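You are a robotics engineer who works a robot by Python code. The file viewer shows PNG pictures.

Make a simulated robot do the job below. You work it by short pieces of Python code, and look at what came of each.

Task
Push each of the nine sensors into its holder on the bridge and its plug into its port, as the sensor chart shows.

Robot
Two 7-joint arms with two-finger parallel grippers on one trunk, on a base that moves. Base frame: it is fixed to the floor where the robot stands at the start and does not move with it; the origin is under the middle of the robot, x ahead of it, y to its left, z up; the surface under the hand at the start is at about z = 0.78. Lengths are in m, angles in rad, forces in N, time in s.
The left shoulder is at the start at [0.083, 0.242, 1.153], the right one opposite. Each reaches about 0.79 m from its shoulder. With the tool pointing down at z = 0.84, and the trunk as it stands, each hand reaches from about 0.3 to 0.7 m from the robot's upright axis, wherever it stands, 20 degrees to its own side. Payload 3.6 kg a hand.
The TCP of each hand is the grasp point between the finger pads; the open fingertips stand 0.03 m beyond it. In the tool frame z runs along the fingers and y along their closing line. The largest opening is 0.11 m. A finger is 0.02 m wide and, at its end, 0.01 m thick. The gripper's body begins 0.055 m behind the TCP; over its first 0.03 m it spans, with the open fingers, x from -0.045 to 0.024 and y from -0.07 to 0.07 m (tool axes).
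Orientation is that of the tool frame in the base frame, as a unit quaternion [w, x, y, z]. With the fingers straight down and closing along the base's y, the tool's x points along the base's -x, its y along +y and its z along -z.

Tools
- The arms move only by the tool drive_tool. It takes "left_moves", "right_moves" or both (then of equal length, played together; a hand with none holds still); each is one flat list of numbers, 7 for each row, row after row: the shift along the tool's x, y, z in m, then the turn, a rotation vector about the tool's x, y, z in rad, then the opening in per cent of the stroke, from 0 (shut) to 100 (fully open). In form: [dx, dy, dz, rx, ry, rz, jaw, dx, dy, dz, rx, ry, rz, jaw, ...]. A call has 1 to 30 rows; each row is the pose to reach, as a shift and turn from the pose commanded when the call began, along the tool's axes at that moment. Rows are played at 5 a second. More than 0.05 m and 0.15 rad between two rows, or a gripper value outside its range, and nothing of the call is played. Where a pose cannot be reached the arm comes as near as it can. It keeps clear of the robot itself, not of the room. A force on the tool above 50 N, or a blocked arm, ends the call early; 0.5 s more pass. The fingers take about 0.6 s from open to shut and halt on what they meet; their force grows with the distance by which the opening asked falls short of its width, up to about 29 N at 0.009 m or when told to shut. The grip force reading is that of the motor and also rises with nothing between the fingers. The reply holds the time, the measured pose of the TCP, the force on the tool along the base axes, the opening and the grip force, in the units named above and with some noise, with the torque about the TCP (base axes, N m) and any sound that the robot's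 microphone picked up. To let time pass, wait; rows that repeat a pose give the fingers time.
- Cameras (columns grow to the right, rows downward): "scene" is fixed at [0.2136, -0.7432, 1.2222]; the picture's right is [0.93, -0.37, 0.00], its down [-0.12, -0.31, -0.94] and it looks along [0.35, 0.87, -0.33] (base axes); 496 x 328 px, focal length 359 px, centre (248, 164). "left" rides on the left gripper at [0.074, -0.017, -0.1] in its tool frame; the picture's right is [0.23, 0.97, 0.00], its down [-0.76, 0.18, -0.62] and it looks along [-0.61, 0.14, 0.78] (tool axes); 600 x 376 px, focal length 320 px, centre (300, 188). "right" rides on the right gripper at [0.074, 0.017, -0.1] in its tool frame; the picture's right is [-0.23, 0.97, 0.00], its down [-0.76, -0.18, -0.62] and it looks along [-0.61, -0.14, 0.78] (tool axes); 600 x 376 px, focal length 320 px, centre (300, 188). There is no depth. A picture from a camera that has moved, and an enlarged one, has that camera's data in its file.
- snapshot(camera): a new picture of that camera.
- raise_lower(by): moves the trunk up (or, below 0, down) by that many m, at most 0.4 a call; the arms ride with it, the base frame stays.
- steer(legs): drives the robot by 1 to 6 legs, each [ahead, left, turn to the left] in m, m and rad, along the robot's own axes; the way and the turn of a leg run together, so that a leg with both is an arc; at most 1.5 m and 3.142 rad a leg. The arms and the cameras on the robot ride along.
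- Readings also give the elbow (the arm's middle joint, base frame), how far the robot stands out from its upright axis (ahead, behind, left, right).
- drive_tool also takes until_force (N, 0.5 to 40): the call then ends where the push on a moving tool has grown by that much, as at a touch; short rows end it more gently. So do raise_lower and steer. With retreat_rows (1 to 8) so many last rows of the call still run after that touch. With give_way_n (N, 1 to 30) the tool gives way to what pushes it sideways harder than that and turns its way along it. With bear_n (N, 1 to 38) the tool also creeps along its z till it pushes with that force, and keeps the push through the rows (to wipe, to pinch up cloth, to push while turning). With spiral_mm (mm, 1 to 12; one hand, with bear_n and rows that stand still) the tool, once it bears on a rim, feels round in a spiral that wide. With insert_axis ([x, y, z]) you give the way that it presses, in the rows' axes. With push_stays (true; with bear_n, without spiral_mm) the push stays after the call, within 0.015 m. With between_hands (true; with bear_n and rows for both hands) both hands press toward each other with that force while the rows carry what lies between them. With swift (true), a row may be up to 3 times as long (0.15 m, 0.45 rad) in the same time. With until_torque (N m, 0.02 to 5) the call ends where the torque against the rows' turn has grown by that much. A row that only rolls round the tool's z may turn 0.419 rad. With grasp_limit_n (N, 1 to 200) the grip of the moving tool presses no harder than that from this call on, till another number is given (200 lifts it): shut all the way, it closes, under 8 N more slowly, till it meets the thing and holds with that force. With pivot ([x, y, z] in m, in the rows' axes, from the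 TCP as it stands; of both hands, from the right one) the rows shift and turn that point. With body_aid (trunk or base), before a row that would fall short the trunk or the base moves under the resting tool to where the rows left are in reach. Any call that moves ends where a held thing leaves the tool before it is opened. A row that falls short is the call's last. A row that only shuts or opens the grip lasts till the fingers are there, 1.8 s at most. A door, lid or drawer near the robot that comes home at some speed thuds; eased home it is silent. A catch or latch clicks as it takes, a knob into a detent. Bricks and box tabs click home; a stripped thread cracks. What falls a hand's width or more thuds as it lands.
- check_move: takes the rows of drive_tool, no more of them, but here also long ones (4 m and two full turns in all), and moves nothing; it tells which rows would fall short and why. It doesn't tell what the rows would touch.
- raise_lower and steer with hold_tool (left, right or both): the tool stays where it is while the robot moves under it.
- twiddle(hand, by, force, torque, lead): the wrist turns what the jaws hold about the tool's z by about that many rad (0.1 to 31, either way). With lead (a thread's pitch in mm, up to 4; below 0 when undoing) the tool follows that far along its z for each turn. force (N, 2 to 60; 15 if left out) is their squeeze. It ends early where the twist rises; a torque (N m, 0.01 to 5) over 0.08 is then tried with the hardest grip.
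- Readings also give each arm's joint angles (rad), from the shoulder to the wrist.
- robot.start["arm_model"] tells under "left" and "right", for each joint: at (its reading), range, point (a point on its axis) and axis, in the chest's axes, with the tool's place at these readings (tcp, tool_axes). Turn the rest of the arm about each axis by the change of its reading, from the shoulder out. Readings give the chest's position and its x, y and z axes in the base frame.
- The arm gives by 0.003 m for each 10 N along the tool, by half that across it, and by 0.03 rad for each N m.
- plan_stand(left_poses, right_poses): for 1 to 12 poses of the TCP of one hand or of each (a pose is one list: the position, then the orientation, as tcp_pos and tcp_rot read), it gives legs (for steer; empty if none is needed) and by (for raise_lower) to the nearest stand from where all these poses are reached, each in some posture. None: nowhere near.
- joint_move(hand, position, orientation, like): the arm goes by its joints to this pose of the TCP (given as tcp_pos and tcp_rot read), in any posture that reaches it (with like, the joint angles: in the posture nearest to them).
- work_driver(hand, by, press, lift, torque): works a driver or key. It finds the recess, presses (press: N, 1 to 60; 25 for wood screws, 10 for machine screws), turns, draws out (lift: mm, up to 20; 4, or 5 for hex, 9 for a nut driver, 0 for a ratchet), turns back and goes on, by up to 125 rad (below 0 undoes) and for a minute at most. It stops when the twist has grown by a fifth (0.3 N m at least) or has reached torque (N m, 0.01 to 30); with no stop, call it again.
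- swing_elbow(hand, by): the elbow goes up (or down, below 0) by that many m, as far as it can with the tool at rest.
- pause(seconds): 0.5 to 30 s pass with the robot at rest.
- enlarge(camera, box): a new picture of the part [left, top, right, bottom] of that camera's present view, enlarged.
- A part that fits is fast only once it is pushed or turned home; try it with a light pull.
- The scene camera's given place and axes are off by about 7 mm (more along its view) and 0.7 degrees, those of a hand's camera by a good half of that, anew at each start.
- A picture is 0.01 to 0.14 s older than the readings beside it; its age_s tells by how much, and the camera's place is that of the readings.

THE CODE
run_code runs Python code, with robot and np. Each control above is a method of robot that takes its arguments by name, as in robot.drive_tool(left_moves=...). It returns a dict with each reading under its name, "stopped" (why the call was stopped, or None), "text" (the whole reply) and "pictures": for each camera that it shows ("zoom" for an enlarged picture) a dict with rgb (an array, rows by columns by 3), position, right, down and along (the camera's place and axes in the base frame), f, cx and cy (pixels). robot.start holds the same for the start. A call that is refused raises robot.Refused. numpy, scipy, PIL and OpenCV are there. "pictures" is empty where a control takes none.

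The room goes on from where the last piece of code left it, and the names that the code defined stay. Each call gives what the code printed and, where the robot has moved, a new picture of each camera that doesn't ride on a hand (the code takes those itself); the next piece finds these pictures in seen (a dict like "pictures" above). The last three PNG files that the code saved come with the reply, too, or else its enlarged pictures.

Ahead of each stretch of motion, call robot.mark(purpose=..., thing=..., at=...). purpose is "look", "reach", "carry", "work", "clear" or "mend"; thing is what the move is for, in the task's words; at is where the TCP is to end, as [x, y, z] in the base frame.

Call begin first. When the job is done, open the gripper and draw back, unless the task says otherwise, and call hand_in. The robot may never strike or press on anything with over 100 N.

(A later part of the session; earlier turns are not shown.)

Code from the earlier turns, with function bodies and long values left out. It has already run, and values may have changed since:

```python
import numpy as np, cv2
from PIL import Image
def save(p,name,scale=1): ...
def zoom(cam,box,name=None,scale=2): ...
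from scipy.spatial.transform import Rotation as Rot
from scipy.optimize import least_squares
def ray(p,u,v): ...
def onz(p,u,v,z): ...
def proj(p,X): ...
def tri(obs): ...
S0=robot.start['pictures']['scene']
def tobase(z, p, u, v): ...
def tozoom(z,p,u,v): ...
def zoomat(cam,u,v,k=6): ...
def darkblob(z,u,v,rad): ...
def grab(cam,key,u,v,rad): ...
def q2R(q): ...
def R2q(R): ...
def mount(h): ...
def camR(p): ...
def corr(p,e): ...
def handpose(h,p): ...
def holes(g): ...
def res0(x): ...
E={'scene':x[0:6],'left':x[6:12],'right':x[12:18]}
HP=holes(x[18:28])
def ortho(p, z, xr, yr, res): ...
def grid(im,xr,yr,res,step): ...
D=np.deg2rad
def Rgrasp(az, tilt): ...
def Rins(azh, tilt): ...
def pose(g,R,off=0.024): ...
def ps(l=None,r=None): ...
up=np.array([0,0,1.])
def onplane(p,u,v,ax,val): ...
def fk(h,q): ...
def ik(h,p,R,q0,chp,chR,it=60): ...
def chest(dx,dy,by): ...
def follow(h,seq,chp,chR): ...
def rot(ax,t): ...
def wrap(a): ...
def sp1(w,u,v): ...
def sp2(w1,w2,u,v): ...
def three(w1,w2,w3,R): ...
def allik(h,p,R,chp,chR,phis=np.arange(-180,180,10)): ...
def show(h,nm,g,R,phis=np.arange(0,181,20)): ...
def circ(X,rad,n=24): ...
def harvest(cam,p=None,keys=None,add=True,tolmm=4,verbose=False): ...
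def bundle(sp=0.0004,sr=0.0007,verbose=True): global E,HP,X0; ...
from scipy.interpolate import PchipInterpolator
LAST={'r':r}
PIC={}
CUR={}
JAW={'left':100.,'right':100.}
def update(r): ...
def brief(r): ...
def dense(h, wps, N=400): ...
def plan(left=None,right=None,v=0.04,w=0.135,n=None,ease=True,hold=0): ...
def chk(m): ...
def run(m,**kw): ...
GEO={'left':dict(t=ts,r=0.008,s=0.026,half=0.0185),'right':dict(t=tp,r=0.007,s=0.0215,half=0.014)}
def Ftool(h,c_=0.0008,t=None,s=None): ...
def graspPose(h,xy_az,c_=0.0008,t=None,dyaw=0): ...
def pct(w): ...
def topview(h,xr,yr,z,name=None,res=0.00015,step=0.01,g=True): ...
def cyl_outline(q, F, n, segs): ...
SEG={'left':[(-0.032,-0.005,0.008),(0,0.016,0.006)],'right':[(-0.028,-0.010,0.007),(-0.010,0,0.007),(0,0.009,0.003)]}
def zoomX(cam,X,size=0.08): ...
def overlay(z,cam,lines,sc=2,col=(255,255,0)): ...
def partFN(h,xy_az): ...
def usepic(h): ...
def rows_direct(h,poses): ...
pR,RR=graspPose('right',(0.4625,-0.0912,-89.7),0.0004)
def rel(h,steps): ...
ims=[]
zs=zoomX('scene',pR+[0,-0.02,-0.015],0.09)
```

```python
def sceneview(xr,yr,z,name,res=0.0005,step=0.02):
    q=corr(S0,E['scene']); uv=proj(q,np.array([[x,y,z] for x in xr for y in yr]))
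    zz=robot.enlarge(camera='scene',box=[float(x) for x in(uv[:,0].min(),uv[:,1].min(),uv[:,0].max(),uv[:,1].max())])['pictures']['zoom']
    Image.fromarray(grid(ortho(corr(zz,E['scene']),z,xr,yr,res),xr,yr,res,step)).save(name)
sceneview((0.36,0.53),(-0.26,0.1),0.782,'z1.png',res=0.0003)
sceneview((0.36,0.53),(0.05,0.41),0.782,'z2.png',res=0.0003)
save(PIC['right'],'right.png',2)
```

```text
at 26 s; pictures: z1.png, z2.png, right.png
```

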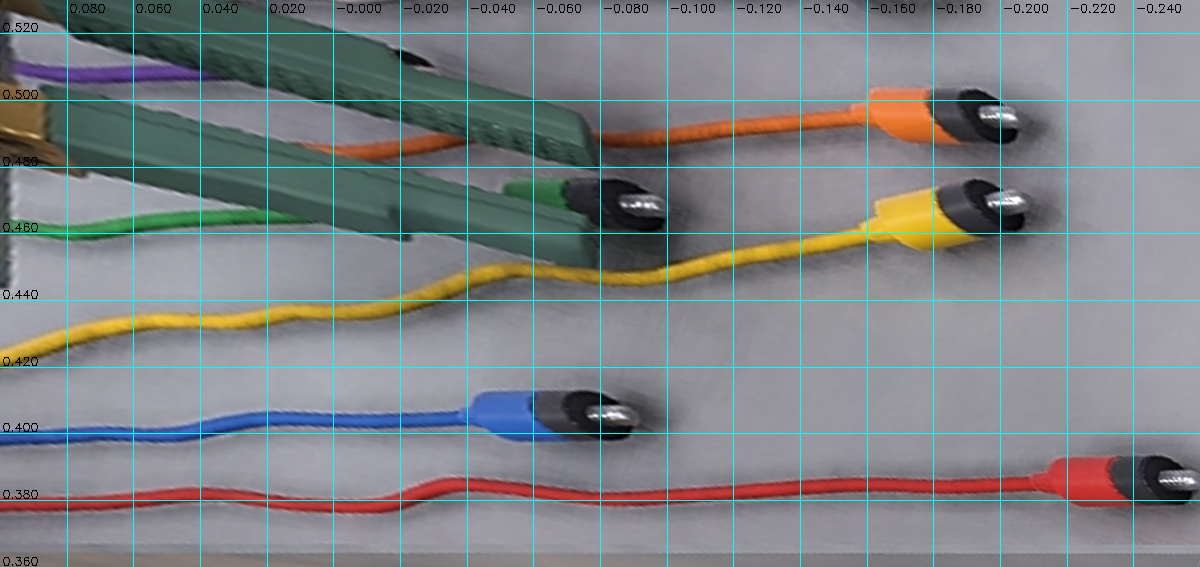

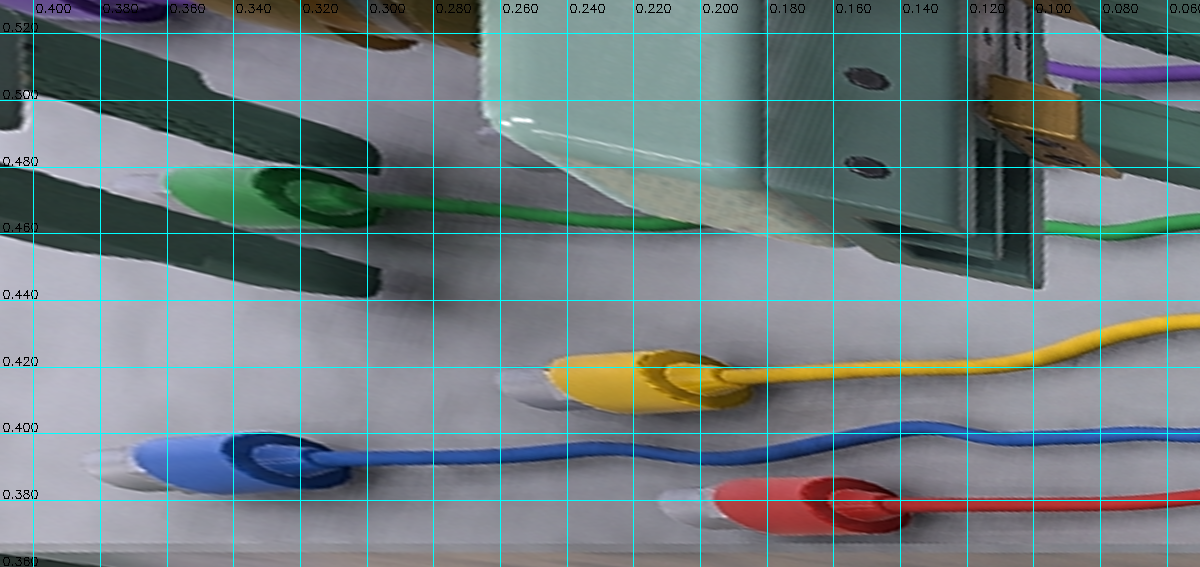

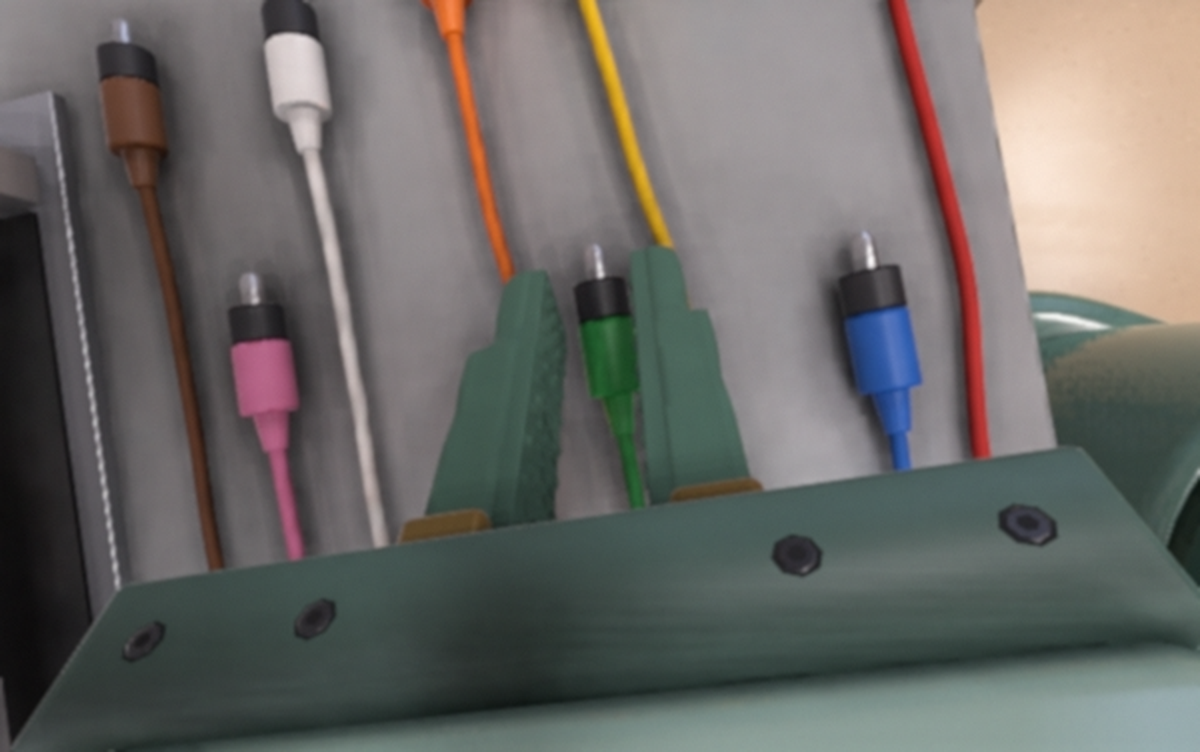

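```python
from scipy.ndimage import map_coordinates
def samples(q,F,n,segs,rings):
    P=[];N=[]
    for s0,s1,rad in segs:
        v=F-q['position']; v=v-n*(v@n); dd=np.linalg.norm(v); v/=dd; sd=np.cross(n,v); k=rad/dd
        for sg in(1,-1):
            o=sg*sd*np.sqrt(1-k*k)-v*k
            for s_ in np.linspace(s0+0.0012,s1-0.0012,max(3,int((s1-s0)/0.001))): P.append(F+n*s_+o*rad); N.append(o)
    for s_,rad in rings:
        for a_ in np.linspace(-1.0,1.0,13): P.append(F+n*s_+rad*(np.sin(a_)*sd-np.cos(a_)*v)); N.append(n)
    return np.array(P),np.array(N)
def hidden(q,P,hands):
    hid=np.zeros(len(P),bool)
    for t,Rt,w in hands:
        o=Rt.T@(q['position']-t); dv=(P-t)@Rt-o
        boxes=[((-0.05,-0.056,-0.102),(0.025,0.056,-0.054))]
        for sg in(1,-1):
            for th,zz in((0.011,0.0305),(0.016,0.001)):
                ys=sorted([sg*(w/2-0.0012),sg*(w/2+th)]); boxes.append(((-0.0112,ys[0],-0.056),(0.0112,ys[1],zz)))
        for lo,hi in boxes:
            t1=(np.array(lo)-o)/dv; t2=(np.array(hi)-o)/dv
            tn=np.minimum(t1,t2).max(1); tf=np.maximum(t1,t2).min(1); hid|=(tn<tf)&(tn<1.02)&(tf>0)
    return hid
MODEL={'left':dict(segs=[(-0.0315,-0.005,0.0079),(0.001,0.0145,0.0059)],rings=[(-0.005,0.0077),(-0.0317,0.0077)]),
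       'right':dict(segs=[(-0.028,-0.010,0.0069),(-0.010,0,0.0066)],rings=[(-0.010,0.0068),(0,0.0064),(-0.028,0.0068)])}
def edgefit(views,h,par0,mk,sig,hands,prior=None,model=None):
    # views: list of (zoom, corrected cam); mk(par)->(F,n)
    par=np.array(par0,float); G=[cv2.GaussianBlur(z['rgb'].astype(np.float32),(0,0),1.2) for z,q in views]; M=model or MODEL[h]
    for sg_mm in sig:
        data=[]
        for (z,q),g in zip(views,G):
            F,n=mk(par); P,N=samples(q,F,n,**M); uv=proj(q,P); nn=proj(q,P+N*1e-3)-uv; sc=q['f']/np.linalg.norm(F-q['position'])*1e-3; nn/=np.linalg.norm(nn,axis=1)[:,None]
            ok=~hidden(q,P,hands)&(uv[:,0]>5)&(uv[:,1]>5)&(uv[:,0]<g.shape[1]-5)&(uv[:,1]<g.shape[0]-5)
            sp_=max(sg_mm*sc,1.2); tt=np.arange(-3*sp_-1,3*sp_+1.01,0.25); XY=uv[:,None]+nn[:,None]*tt[None,:,None]-0.5
            prof=np.stack([map_coordinates(g[...,c_],[XY[...,1],XY[...,0]],order=1,mode='nearest') for c_ in range(3)],-1)
            gr=np.zeros(prof.shape[:2]); gr[:,4:-4]=np.linalg.norm(prof[:,8:]-prof[:,:-8],axis=-1)/2
            i=np.argmax(gr*np.exp(-0.5*(tt/(1.5*sp_))**2),1)
            for _ in range(6):
                ii=np.arange(len(i)); a_=gr[ii,np.clip(i+1,0,len(tt)-1)]; b_=gr[ii,np.clip(i-1,0,len(tt)-1)]; c0=gr[ii,i]; i=np.clip(i+(a_>c0)*(a_>=b_)*1-(b_>c0)*(b_>a_)*1,0,len(tt)-1)
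            wgt=np.clip(gr[np.arange(len(i)),i]/8,0,1)*ok; data.append((q,uv+nn*tt[i][:,None],nn,wgt,sc))
        def res(p_):
            F,n=mk(p_); r_=[]
            for q,tg,nn,wgt,sc in data: r_.append(((proj(q,samples(q,F,n,**M)[0])-tg)*nn).sum(1)*wgt/sc/0.15)
            if prior is not None: r_.append((p_-par0)/prior)
            return np.concatenate(r_)
        s=least_squares(res,par,loss='cauchy',f_scale=max(1,sg_mm*2),x_scale=1e-3); par=s.x
    wg=np.concatenate([d_[3] for d_ in data]); inl=((np.abs(s.fun[:len(wg)])<1.5)&(wg>0.3)).sum()
    return par,(int(inl),int((wg>0.3).sum()))
def handsnow(): return [(*handpose(h,PIC[h]),LAST['r'][h+'_width']) for h in('left','right')]
def locate(h,guess,cam=None):
    cam=cam or h; F,n=partFN(h,guess); z=zoomX(cam,F-n*0.01); q=corr(z,E[cam]); best=None
    for dx,dy in((0,0),(0.002,0),(-0.002,0),(0,0.002),(0,-0.002)):
        par,sc=edgefit([(z,q)],h,[guess[0]+dx,guess[1]+dy,guess[2]/1000],lambda p_:partFN(h,(p_[0],p_[1],p_[2]*1000)),(1.2,0.6,0.3,0.2),handsnow())
        if best is None or sc[0]>best[1][0]: best=(par,sc)
    par,sc=best; out=(par[0],par[1],par[2]*1000); F,n=partFN(h,out)
    print('locate',h,np.round(out,4),sc)
    return out,overlay(z,cam,cyl_outline(q,F,n,SEG[h]))[:,250:950]
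gl,i1=locate('left',(0.4667,0.318,90)); gr,i2=locate('right',(0.4667,-0.0795,-90))
Image.fromarray(np.hstack([i1,i2])).save('z1.png')
print(handpose('left',PIC['left'])[0],handpose('right',PIC['right'])[0])
```

```text
locate left [ 0.4658  0.3195 89.7378] (80, 93)
locate right [  0.4662  -0.0789 -91.0727] (48, 61)
[0.462  0.2979 0.813 ] [ 0.4666 -0.0698  0.8147]
at 26 s; pictures: z1.png
```

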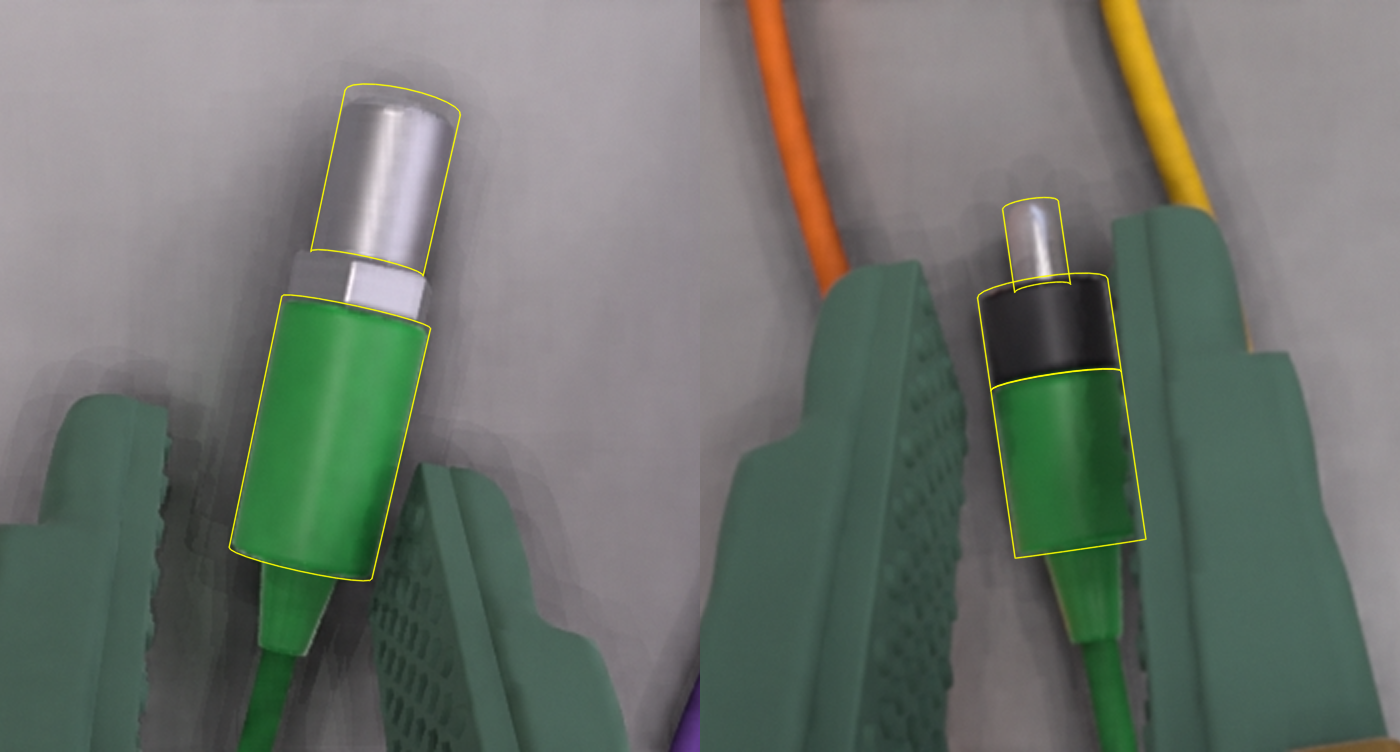

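```python
robot.mark(purpose='reach',thing='green sensor',at=[0.466,0.308,0.812])
usepic('left'); pL,RL=graspPose('left',gl,0.0006); p0=CUR['left'][0]; jl=JAW['left']
r=run(dict(left_moves=rows_direct('left',[(p0+[0.003,0.003,0.0005],RL,jl),(pL+up*0.001,RL,jl),(pL,RL,jl),(pL,RL,pct(0.017)),(pL,RL,0),(pL,RL,0)])))
ims=[]
for h in('left',):
    t,Rt=handpose(h,PIC[h]); F=t+Rt@Ftool(h); n=Rt@[np.cos(GEO[h]['t']),0,np.sin(GEO[h]['t'])]
    z=zoomX(h,F-n*0.01); ims.append(overlay(z,h,cyl_outline(corr(z,E[h]),F,n,SEG[h]))[:,250:950])
Image.fromarray(np.hstack(ims)).save('z1.png')
```

```text
t 27.4 stopped: None
  left tcp [0.4669 0.3064 0.8117] F [0.2, 1.2, 1.4] T [0.02, -0.03, -0.02] w 0.0145 28.6 elbow [0.4395, 0.5086, 1.0458] q [1.623, 0.546, -1.78, 2.087, 2.129, -2.302, 0.853]
  right tcp [ 0.4661 -0.0705  0.8149] F [0.0, -0.7, 0.6] T [0.03, -0.01, 0.01] w 0.0183 0.1 elbow [0.4694, -0.1955, 1.1161] q [1.902, 0.347, -2.166, 2.026, 2.208, -2.124, 0.834]
  > left joints allow a turn about the tool's z of: [4.189, -2.443]
at 28 s; pictures: scene, z1.png
```

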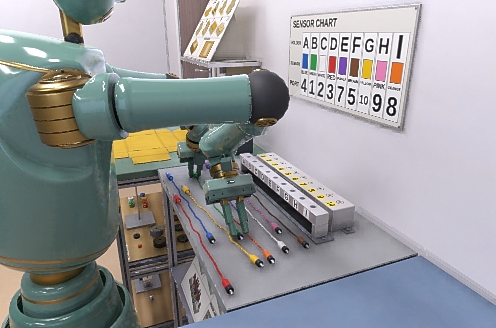

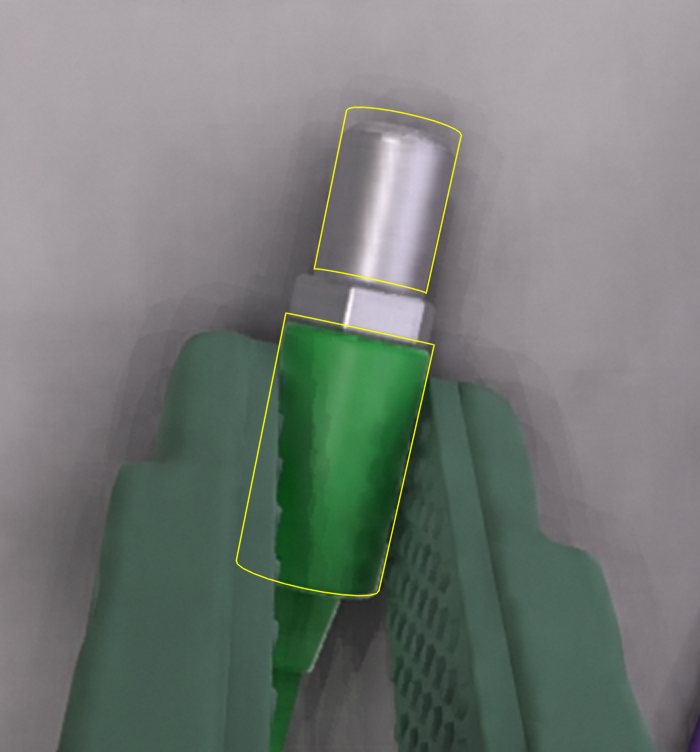

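```python
robot.mark(purpose='mend',thing='green plug',at=[0.461,0.04,0.817])
pl,Rl=CUR['left']; pr,Rr=CUR['right']
m=plan(left=[(0.15,pl+[0,0.008,0.003],Rl,0),(1,pl+[-0.006,0.10,0.004],Rl,0)],right=[(0.15,pr+[0,0.009,0.004],Rr,JAW['right']),(1,pr+[-0.005,0.1095,0.004],Rr,JAW['right'])],v=0.022)
chk(m); r=run(m)
gr,i2=locate('right',(0.462,0.021,-90)); Image.fromarray(i2).save('z1.png')
topview('right',(0.41,0.52),(-0.03,0.06),0.782,'z2.png',res=0.00012,step=0.005)
print(handpose('right',PIC['right'])[0])
zoom('scene',[155,145,355,305],'z3.png',2.5);
```

```text
7 rows; every row is in reach
t 29.3 stopped: None
  left tcp [0.4603 0.4062 0.8157] F [0.2, -0.1, -0.2] T [0.02, 0.02, -0.03] w 0.0145 28.8 elbow [0.3722, 0.5975, 1.0466] q [1.555, 0.895, -1.716, 2.22, 1.995, -2.304, 0.63]
  right tcp [0.4608 0.0398 0.8182] F [-0.1, -0.3, 0.2] T [-0.01, 0.0, -0.02] w 0.0183 0.0 elbow [0.4771, -0.0897, 1.1139] q [1.89, -0.002, -2.112, 1.78, 2.395, -2.11, 0.881]
  > left joints allow a turn about the tool's z of: [3.84, -2.443]
  > right joints allow a turn about the tool's z of: [2.618, -4.363]
locate right [  0.4634   0.0195 -88.7465] (54, 73)
[0.4609 0.0392 0.8189]
at 29 s; pictures: scene, z1.png, z2.png, z3.png
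```

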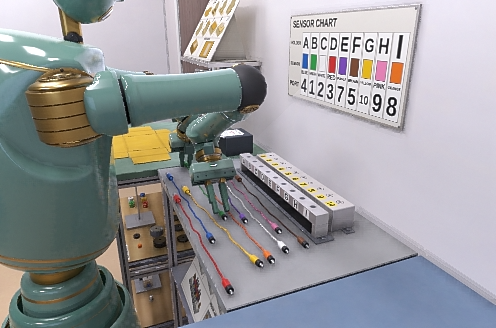

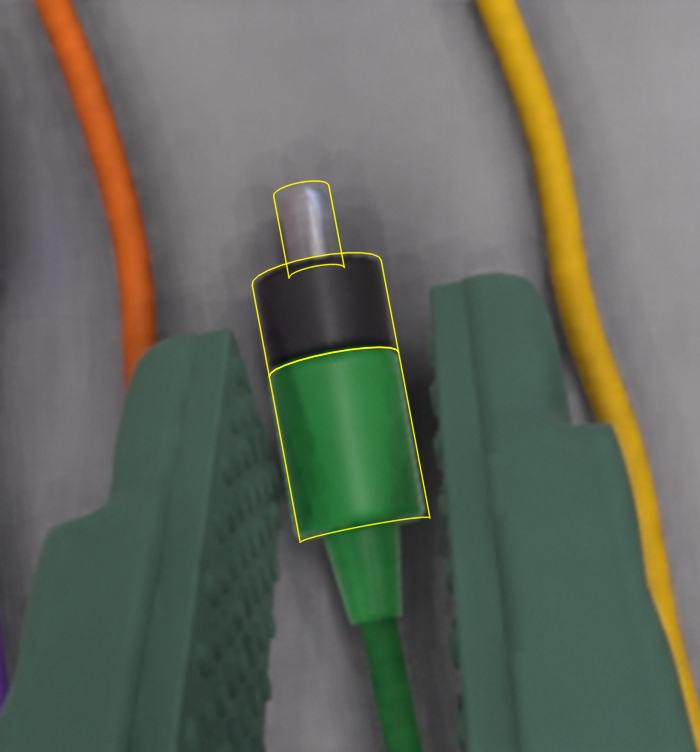

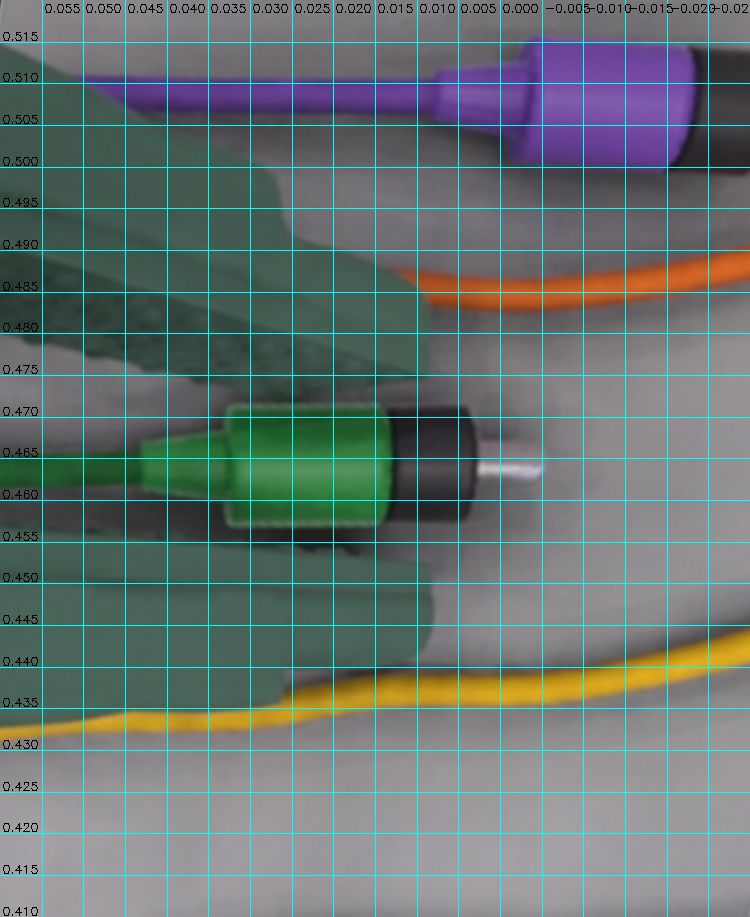

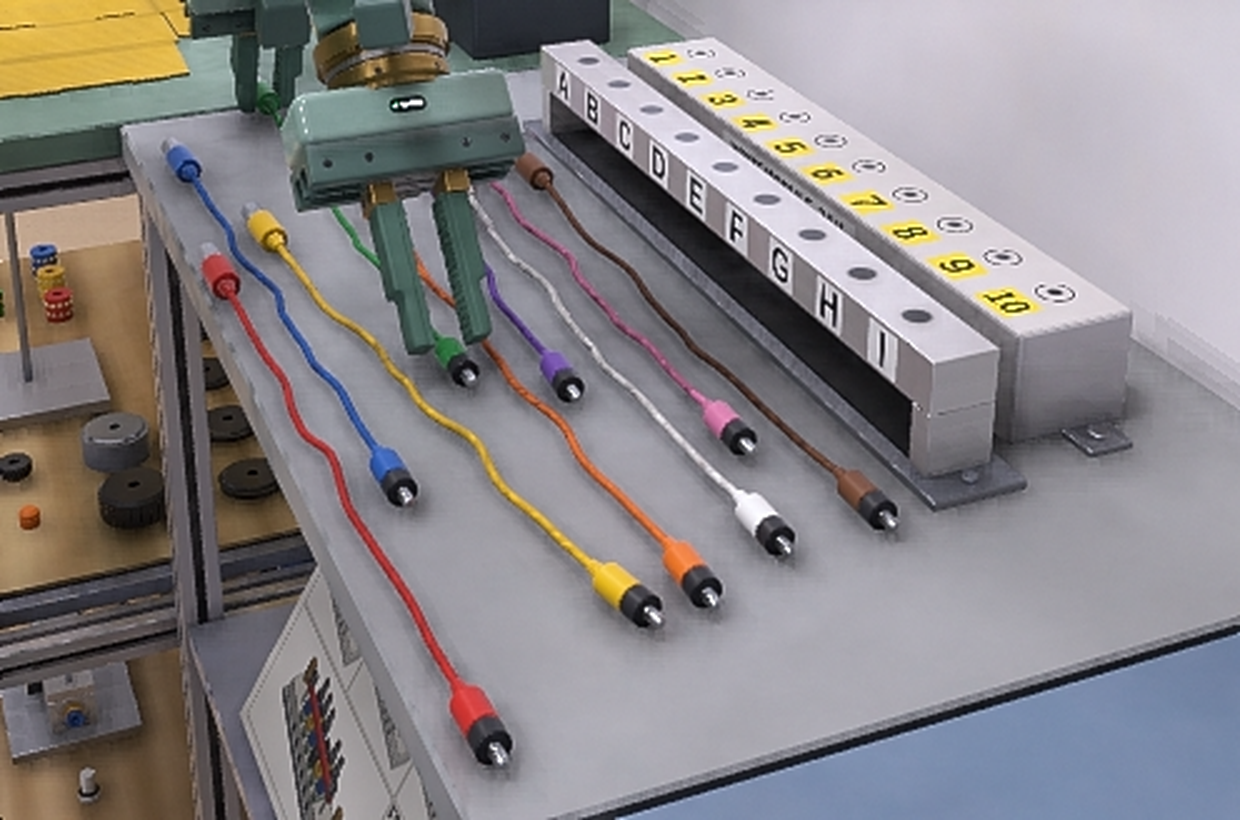

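```python
robot.mark(purpose='reach',thing='green plug',at=[0.462,0.039,0.81])
usepic('right'); pR,RR=graspPose('right',(0.4622,gr[1],-89.5),0.0006); jr=JAW['right']
r=run(dict(right_moves=rows_direct('right',[(pR+up*0.005,RR,jr),(pR+up*0.0015,RR,jr),(pR,RR,jr)])))
if r['right_ft_force'][2]>4:
    r=run(dict(right_moves=rel('right',[((0,0,0.004),jr)])))
else:
    r=run(dict(right_moves=rel('right',[((0,0,0),pct(0.0148)),((0,0,0),0),((0,0,0),0)])))
def inhandview(hs=('left','right')):
    ims=[]
    for h in hs:
        t,Rt=handpose(h,PIC[h]); F=t+Rt@Ftool(h); n=Rt@[np.cos(GEO[h]['t']),0,np.sin(GEO[h]['t'])]
        z=zoomX(h,F-n*0.01); ims.append(overlay(z,h,cyl_outline(corr(z,E[h]),F,n,SEG[h]))[:,250:950])
    Image.fromarray(np.hstack(ims)).save('z1.png')
inhandview()
```

```text
t 30.5 stopped: None
  left tcp [0.4605 0.4061 0.8159] F [0.9, -0.4, -0.7] T [0.01, -0.04, 0.0] w 0.0145 29.6 elbow [0.3746, 0.5975, 1.0452] q [1.566, 0.897, -1.717, 2.225, 2.004, -2.309, 0.637]
  right tcp [0.4619 0.0377 0.8105] F [0.5, 0.1, 1.3] T [-0.01, 0.0, -0.04] w 0.0183 0.0 elbow [0.4814, -0.0847, 1.1072] q [1.868, -0.002, -2.11, 1.765, 2.386, -2.136, 0.897]
  > right joints allow a turn about the tool's z of: [2.618, -4.363]
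t 31.4 stopped: None
  left tcp [0.4607 0.4062 0.8154] F [0.0, 0.2, -0.3] T [0.0, -0.01, -0.01] w 0.0145 28.9 elbow [0.374, 0.5974, 1.0431] q [1.564, 0.897, -1.717, 2.224, 2.002, -2.307, 0.635]
  right tcp [0.4616 0.0375 0.8105] F [0.3, 0.4, -0.7] T [0.03, -0.01, 0.0] w 0.0127 29.0 elbow [0.4771, -0.0858, 1.1051] q [1.868, -0.002, -2.11, 1.765, 2.386, -2.135, 0.895]
  > right joints allow a turn about the tool's z of: [2.618, -4.363]
at 31 s; pictures: scene, z1.png
```

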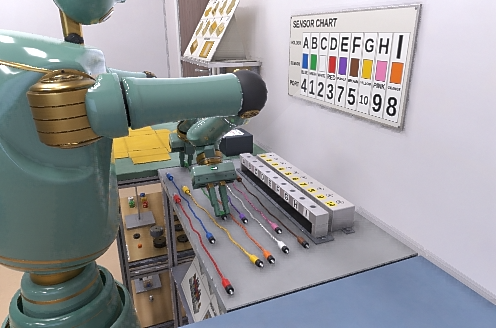

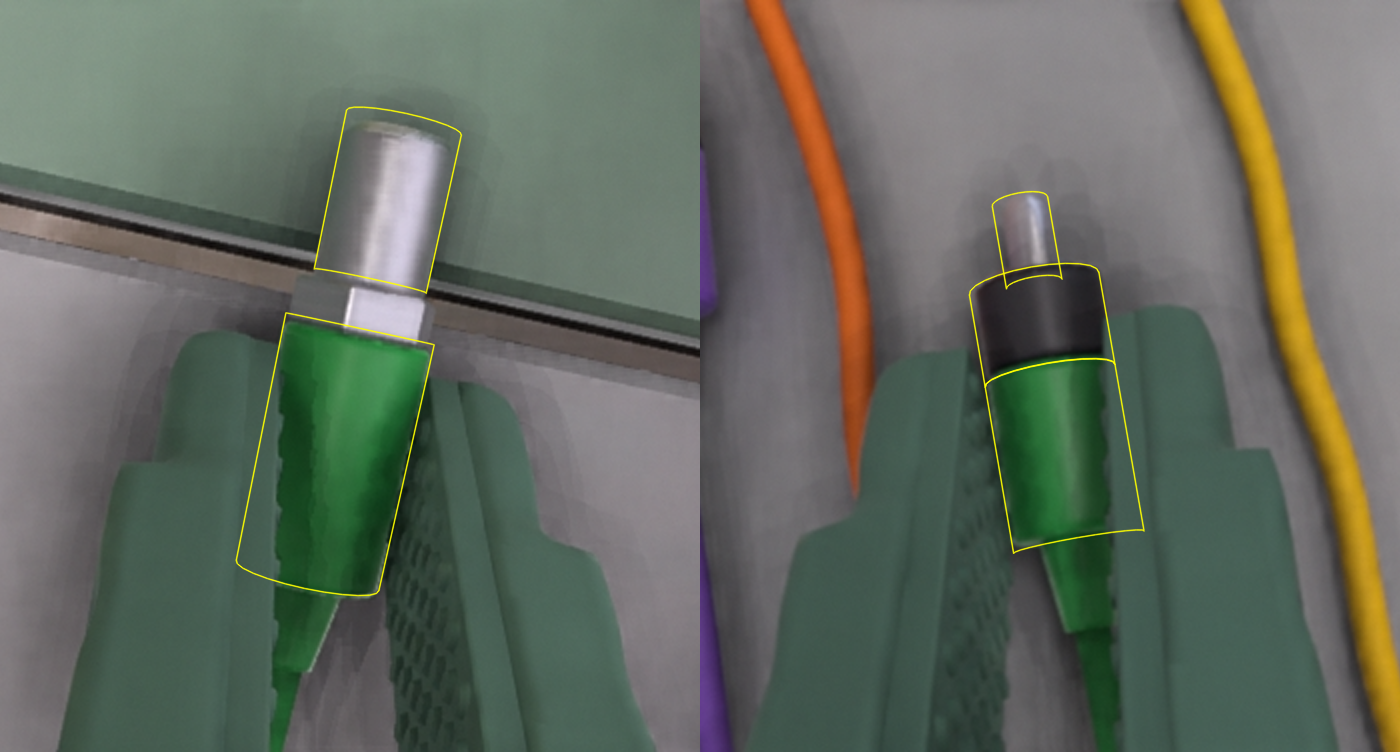

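```python
HOLD={h:dict(t=GEO[h]['t'],F=Ftool(h)) for h in GEO}
def Rpart(h,psi,phi): return rot([0,0,1],D(psi))@rot([0,1,0],D(phi))@Rgrasp(0,HOLD[h]['t'])
def ntool(h): t=HOLD[h]['t']; return np.array([np.cos(t),0,np.sin(t)])
def state(h):
    p,R=CUR[h]; n=R@ntool(h); y=R[:,1]; psi=np.degrees(np.arctan2(y[1],y[0]))+90
    if h=='right' and psi>90: psi-=360
    hd=np.array([np.cos(D(psi)),np.sin(D(psi)),0])
    return p+R@HOLD[h]['F'],psi,np.degrees(np.arctan2(-n[2],n@hd))
def way(h,keys,M=24):
    # keys: (u,F,psi,phi,jaw) of the held (or imagined) part
    F0,ps0,ph0=state(h); us=[0]+[k[0] for k in keys]
    V=PchipInterpolator(us,np.array([[*F0,ps0,ph0,JAW[h]]]+[[*k[1],k[2],k[3],k[4]] for k in keys]))
    dR=Rot.from_matrix(CUR[h][1]@Rpart(h,ps0,ph0).T).as_rotvec(); out=[]
    for u in np.unique(np.round(np.r_[np.linspace(0,1,M+1)[1:],us[1:]],4)):
        v=V(u); R=cv2.Rodrigues(dR*max(0,1-u*3))[0]@Rpart(h,v[3],v[4]); out.append((u,v[:3]-R@HOLD[h]['F'],R,v[5]))
    return out
def chords(wl,wr):
    o=[]
    for a_,b_ in zip(wl,wr):
        A=a_[1]+a_[2]@(HOLD['left']['F']-ntool('left')*0.042); B=b_[1]+b_[2]@(HOLD['right']['F']-ntool('right')*0.038)
        ph=np.arcsin(np.clip(-(a_[2]@ntool('left'))[2],-1,1))+1e-6
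        wa=a_[1]-a_[2][:,2]*0.19; wb=b_[1]-b_[2][:,2]*0.19
        o.append((a_[0],np.linalg.norm(A-B),0.35*np.sin(ph)/ph,np.linalg.norm(wa-wb)))
    print(np.array(o)[::2].T.round(3))
print(state('left'),state('right'))
Fl,pl_,_=state('left'); Fr,pr_,_=state('right')
wl=way('left',[(0.2,Fl+[0.003,-0.004,0.03],pl_,12,0),(0.6,[0.50,0.385,0.895],115,60,0),(1,[0.555,0.345,0.915],160,90,0)])
wr=way('right',[(0.2,Fr+[0.003,0.004,0.03],pr_,12,0),(0.6,[0.53,0.075,0.895],-95,60,0),(1,[0.66,0.19,0.91],-108,90,0)])
chords(wl,wr); m=plan(left=wl,right=wr); chk(m)
```

```text
(array([0.4607, 0.4359, 0.7913]), np.float64(89.92933543846019), np.float64(0.056440620515245496)) (array([0.4619, 0.0042, 0.7876]), np.float64(-89.4387593318709), np.float64(-0.27942364215276055))
[[0.042 0.125 0.2   0.25  0.333 0.417 0.5   0.583 0.625 0.708 0.792 0.875 0.958]
 [0.351 0.349 0.346 0.341 0.328 0.311 0.293 0.276 0.268 0.251 0.232 0.213 0.195]
 [0.35  0.349 0.347 0.345 0.338 0.326 0.309 0.292 0.285 0.27  0.255 0.241 0.228]
 [0.18  0.208 0.241 0.268 0.324 0.386 0.443 0.483 0.495 0.509 0.51  0.496 0.47 ]]
18 rows; left hand would fall short: row 16, 17, 18 (row 16: joint 4 at its end (1 is at the shoulder); short by 0.006 m and 0.105 rad; the last pose is in reach with the trunk moved by 0.05 m; with body_aid the robot looks for a place from which the rows are in reach)
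at 31 s; pictures: scene
```

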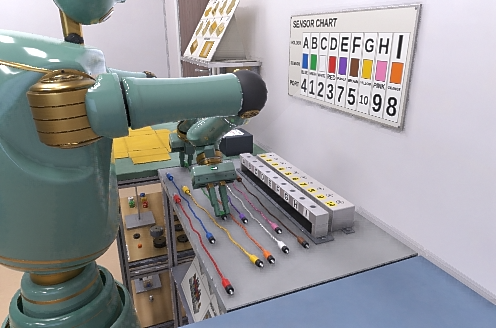

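```python
wl=way('left',[(0.2,Fl+[0.003,-0.004,0.03],pl_,12,0),(0.6,[0.52,0.385,0.885],112,60,0),(1,[0.59,0.345,0.90],150,90,0)])
wr=way('right',[(0.2,Fr+[0.003,0.004,0.03],pr_,12,0),(0.6,[0.54,0.075,0.89],-95,60,0),(1,[0.675,0.21,0.89],-110,90,0)])
chords(wl,wr); m=plan(left=wl,right=wr); t=chk(m)
if 'every row' in t:
    robot.mark(purpose='carry',thing='green plug to port 1',at=[float(x) for x in wr[-1][1]])
    r=run(m); save(PIC['left'],'left.png',2); save(PIC['right'],'right.png',2); zoom('scene',[155,80,375,260],'z3.png',2.5)
```

```text
[[0.042 0.125 0.2   0.25  0.333 0.417 0.5   0.583 0.625 0.708 0.792 0.875 0.958]
 [0.351 0.349 0.346 0.342 0.329 0.312 0.294 0.275 0.267 0.246 0.222 0.197 0.172]
 [0.35  0.349 0.347 0.345 0.338 0.326 0.309 0.292 0.285 0.27  0.255 0.241 0.228]
 [0.18  0.208 0.241 0.268 0.324 0.387 0.444 0.484 0.495 0.508 0.506 0.489 0.459]]
17 rows; every row is in reach
t 35.8 stopped: None
  left tcp [0.5692 0.3591 0.929 ] F [0.1, 0.4, 0.2] T [0.01, 0.03, -0.05] w 0.0145 28.9 elbow [0.2401, 0.6685, 1.0397] q [0.984, 1.344, -1.054, 2.372, 0.567, -0.667, 1.148]
  right tcp [0.6682 0.187  0.9245] F [-0.2, 0.1, -0.3] T [-0.01, -0.01, 0.04] w 0.0126 29.4 elbow [0.4558, -0.1843, 0.9968] q [1.412, 0.312, -1.169, 1.485, 1.616, -1.089, 0.094]
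  > left joints allow a turn about the tool's z of: [4.887, -2.618]
  > right joints allow a turn about the tool's z of: [2.967, -2.967]
at 36 s; pictures: scene, left.png, right.png, z3.png
```

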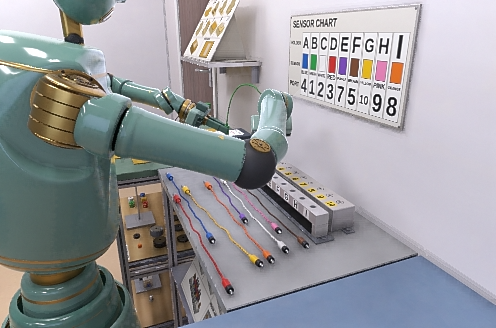

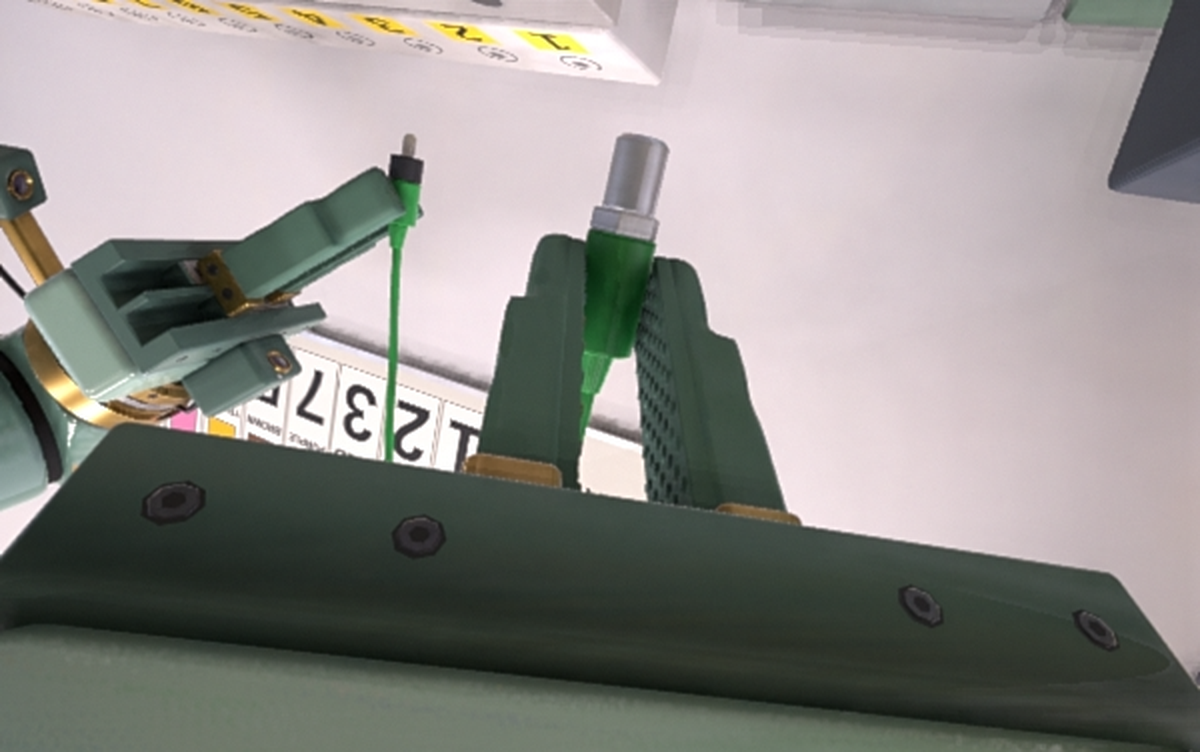

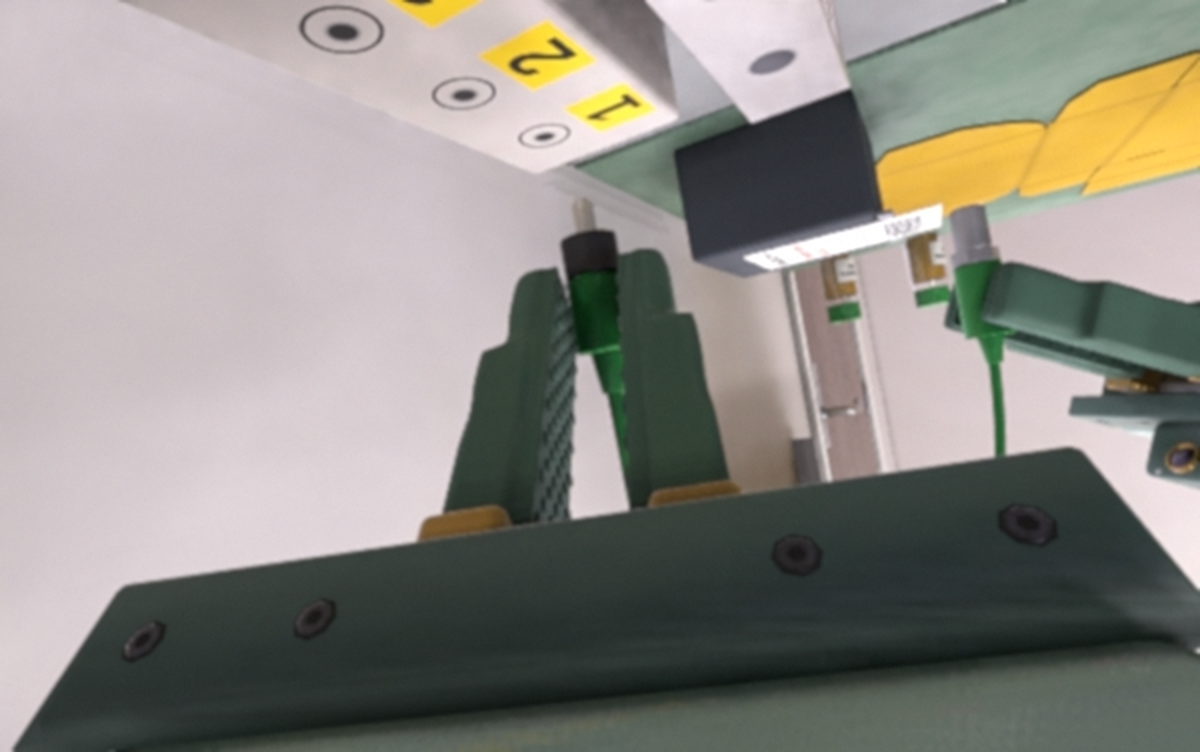

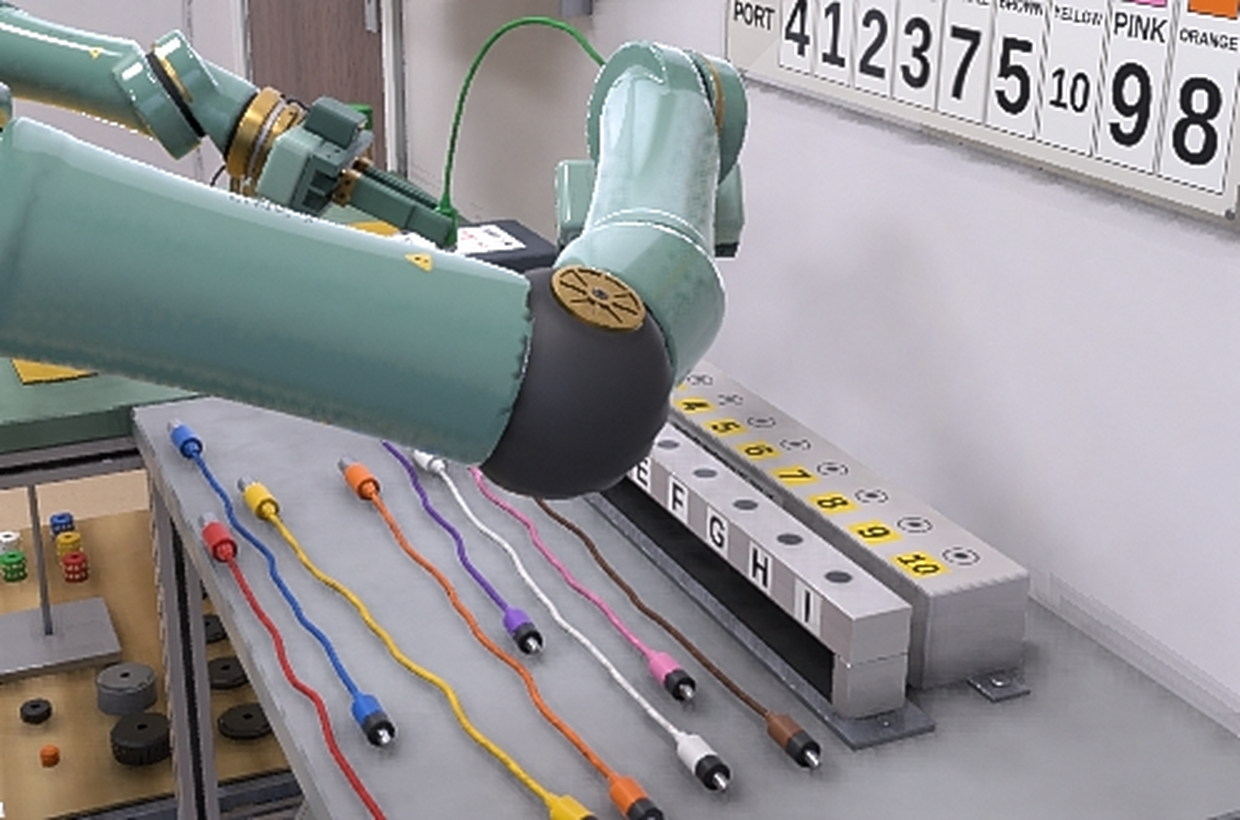

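```python
def camfix(cam,keys=None,verbose=False):
    F=harvest(cam,PIC[cam],keys=keys,add=False,verbose=verbose,tolmm=3.5)
    if not F: return np.zeros(6),F
    ks=list(F)
    def res(dv): return np.r_[((proj(corr(PIC[cam],E[cam]+dv),np.array([HP[k] for k in ks]))-np.array([F[k] for k in ks]))/0.15).ravel(),dv/([0.0009]*3+[0.001]*3)]
    s=least_squares(res,np.zeros(6),x_scale=1e-3,loss='soft_l1',f_scale=2); return s.x,F
def measure(h,fix,cams=('left','right'),size=0.075):
    o='left' if h=='right' else 'right'
    q0=corr(PIC[h],E[h]); q1=corr(PIC[h],E[h]+fix[h]); t,Rt=handpose(h,PIC[h]); dR=camR(q1)@camR(q0).T
    t=q1['position']+dR@(t-q0['position']); Rt=dR@Rt     # hand pose consistent with the holes
    F0=HOLD[h]['F']; t0=HOLD[h]['t']
    def mk(p_): return t+Rt@(F0+p_[:3]), Rt@np.array([np.cos(t0+p_[3])*np.cos(p_[4]),np.sin(p_[4]),np.sin(t0+p_[3])*np.cos(p_[4])])
    F,n=mk(np.zeros(5)); views=[]; cs=[]
    for cm in cams:
        q=corr(PIC[cm],E[cm]); uv=proj(q,F)
        if not(0<uv[0]<600 and 0<uv[1]<376): continue
        z=zoomX(cm,F-n*0.008,size); views.append((z,corr(z,E[cm]+fix[cm]))); cs.append(cm)
    hands=[(t,Rt,LAST['r'][h+'_width']),(*handpose(o,PIC[o]),LAST['r'][o+'_width'])]
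    par,sc=edgefit(views,h,np.zeros(5),mk,(1.2,0.7,0.4,0.25,0.2),hands,prior=np.array([0.002,0.001,0.002,0.05,0.02]))
    F,n=mk(par); ims=[overlay(z,cm,cyl_outline(q,F,n,SEG[h])+[proj(q,circ(X,0.003 if not isinstance(k,str) else 0.006)) for k,X in HP.items() if np.linalg.norm(X-F)<0.06])[:,250:950] for (z,q),cm in zip(views,cs)]
    print('measure',h,cs,'dF(tool) mm',(par[:3]*1000).round(2),'tilt deg',np.degrees(par[3:]).round(2),sc,'F',F,'n',n)
    return dict(F=F,n=n,par=par,hand=(t,Rt),im=np.hstack(ims))
fix={}
for cm in('left','right'): fix[cm],Fd=camfix(cm,verbose=True); print(cm,(fix[cm]*1000).round(2),list(Fd))
mr=measure('right',fix); ml=measure('left',fix)
Image.fromarray(mr['im']).save('z1.png'); Image.fromarray(ml['im']).save('z2.png')
zz=zoom('left',[0,50,230,230],'z3.png',2)
```

```text
1 [294.46  32.58] [0.77 4.68] [4.31 2.53] False
2 [252.27  27.78] [0.34 4.39] [4.42 2.58] False
left [0. 0. 0. 0. 0. 0.] []
A [386.33  31.09] [2.5  1.58] [1.03 1.05] True
1 [272.4  68.5] [2.18 1.14] [1.1  1.09] True
2 [232.2   47.72] [2.55 1.29] [1.1 1.1] True
3 [171.45  16.12] [3.15 1.36] [1.1 1.1] True
right [-1.34 -0.65  0.02  0.67  0.12 -1.5 ] ['A', 1, 2, 3]
measure right ['left', 'right'] dF(tool) mm [-0.05  0.09  0.29] tilt deg [ 0.98 -0.21] (52, 67) F [0.6773 0.2089 0.89  ] n [ 0.0103  0.0151 -1.    ]
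measure left ['left', 'right'] dF(tool) mm [-0.84  0.29  1.59] tilt deg [-1.98  0.51] (65, 96) F [0.5913 0.346  0.9007] n [-0.0271  0.0241 -0.9994]
at 36 s; pictures: z1.png, z2.png, z3.png
```

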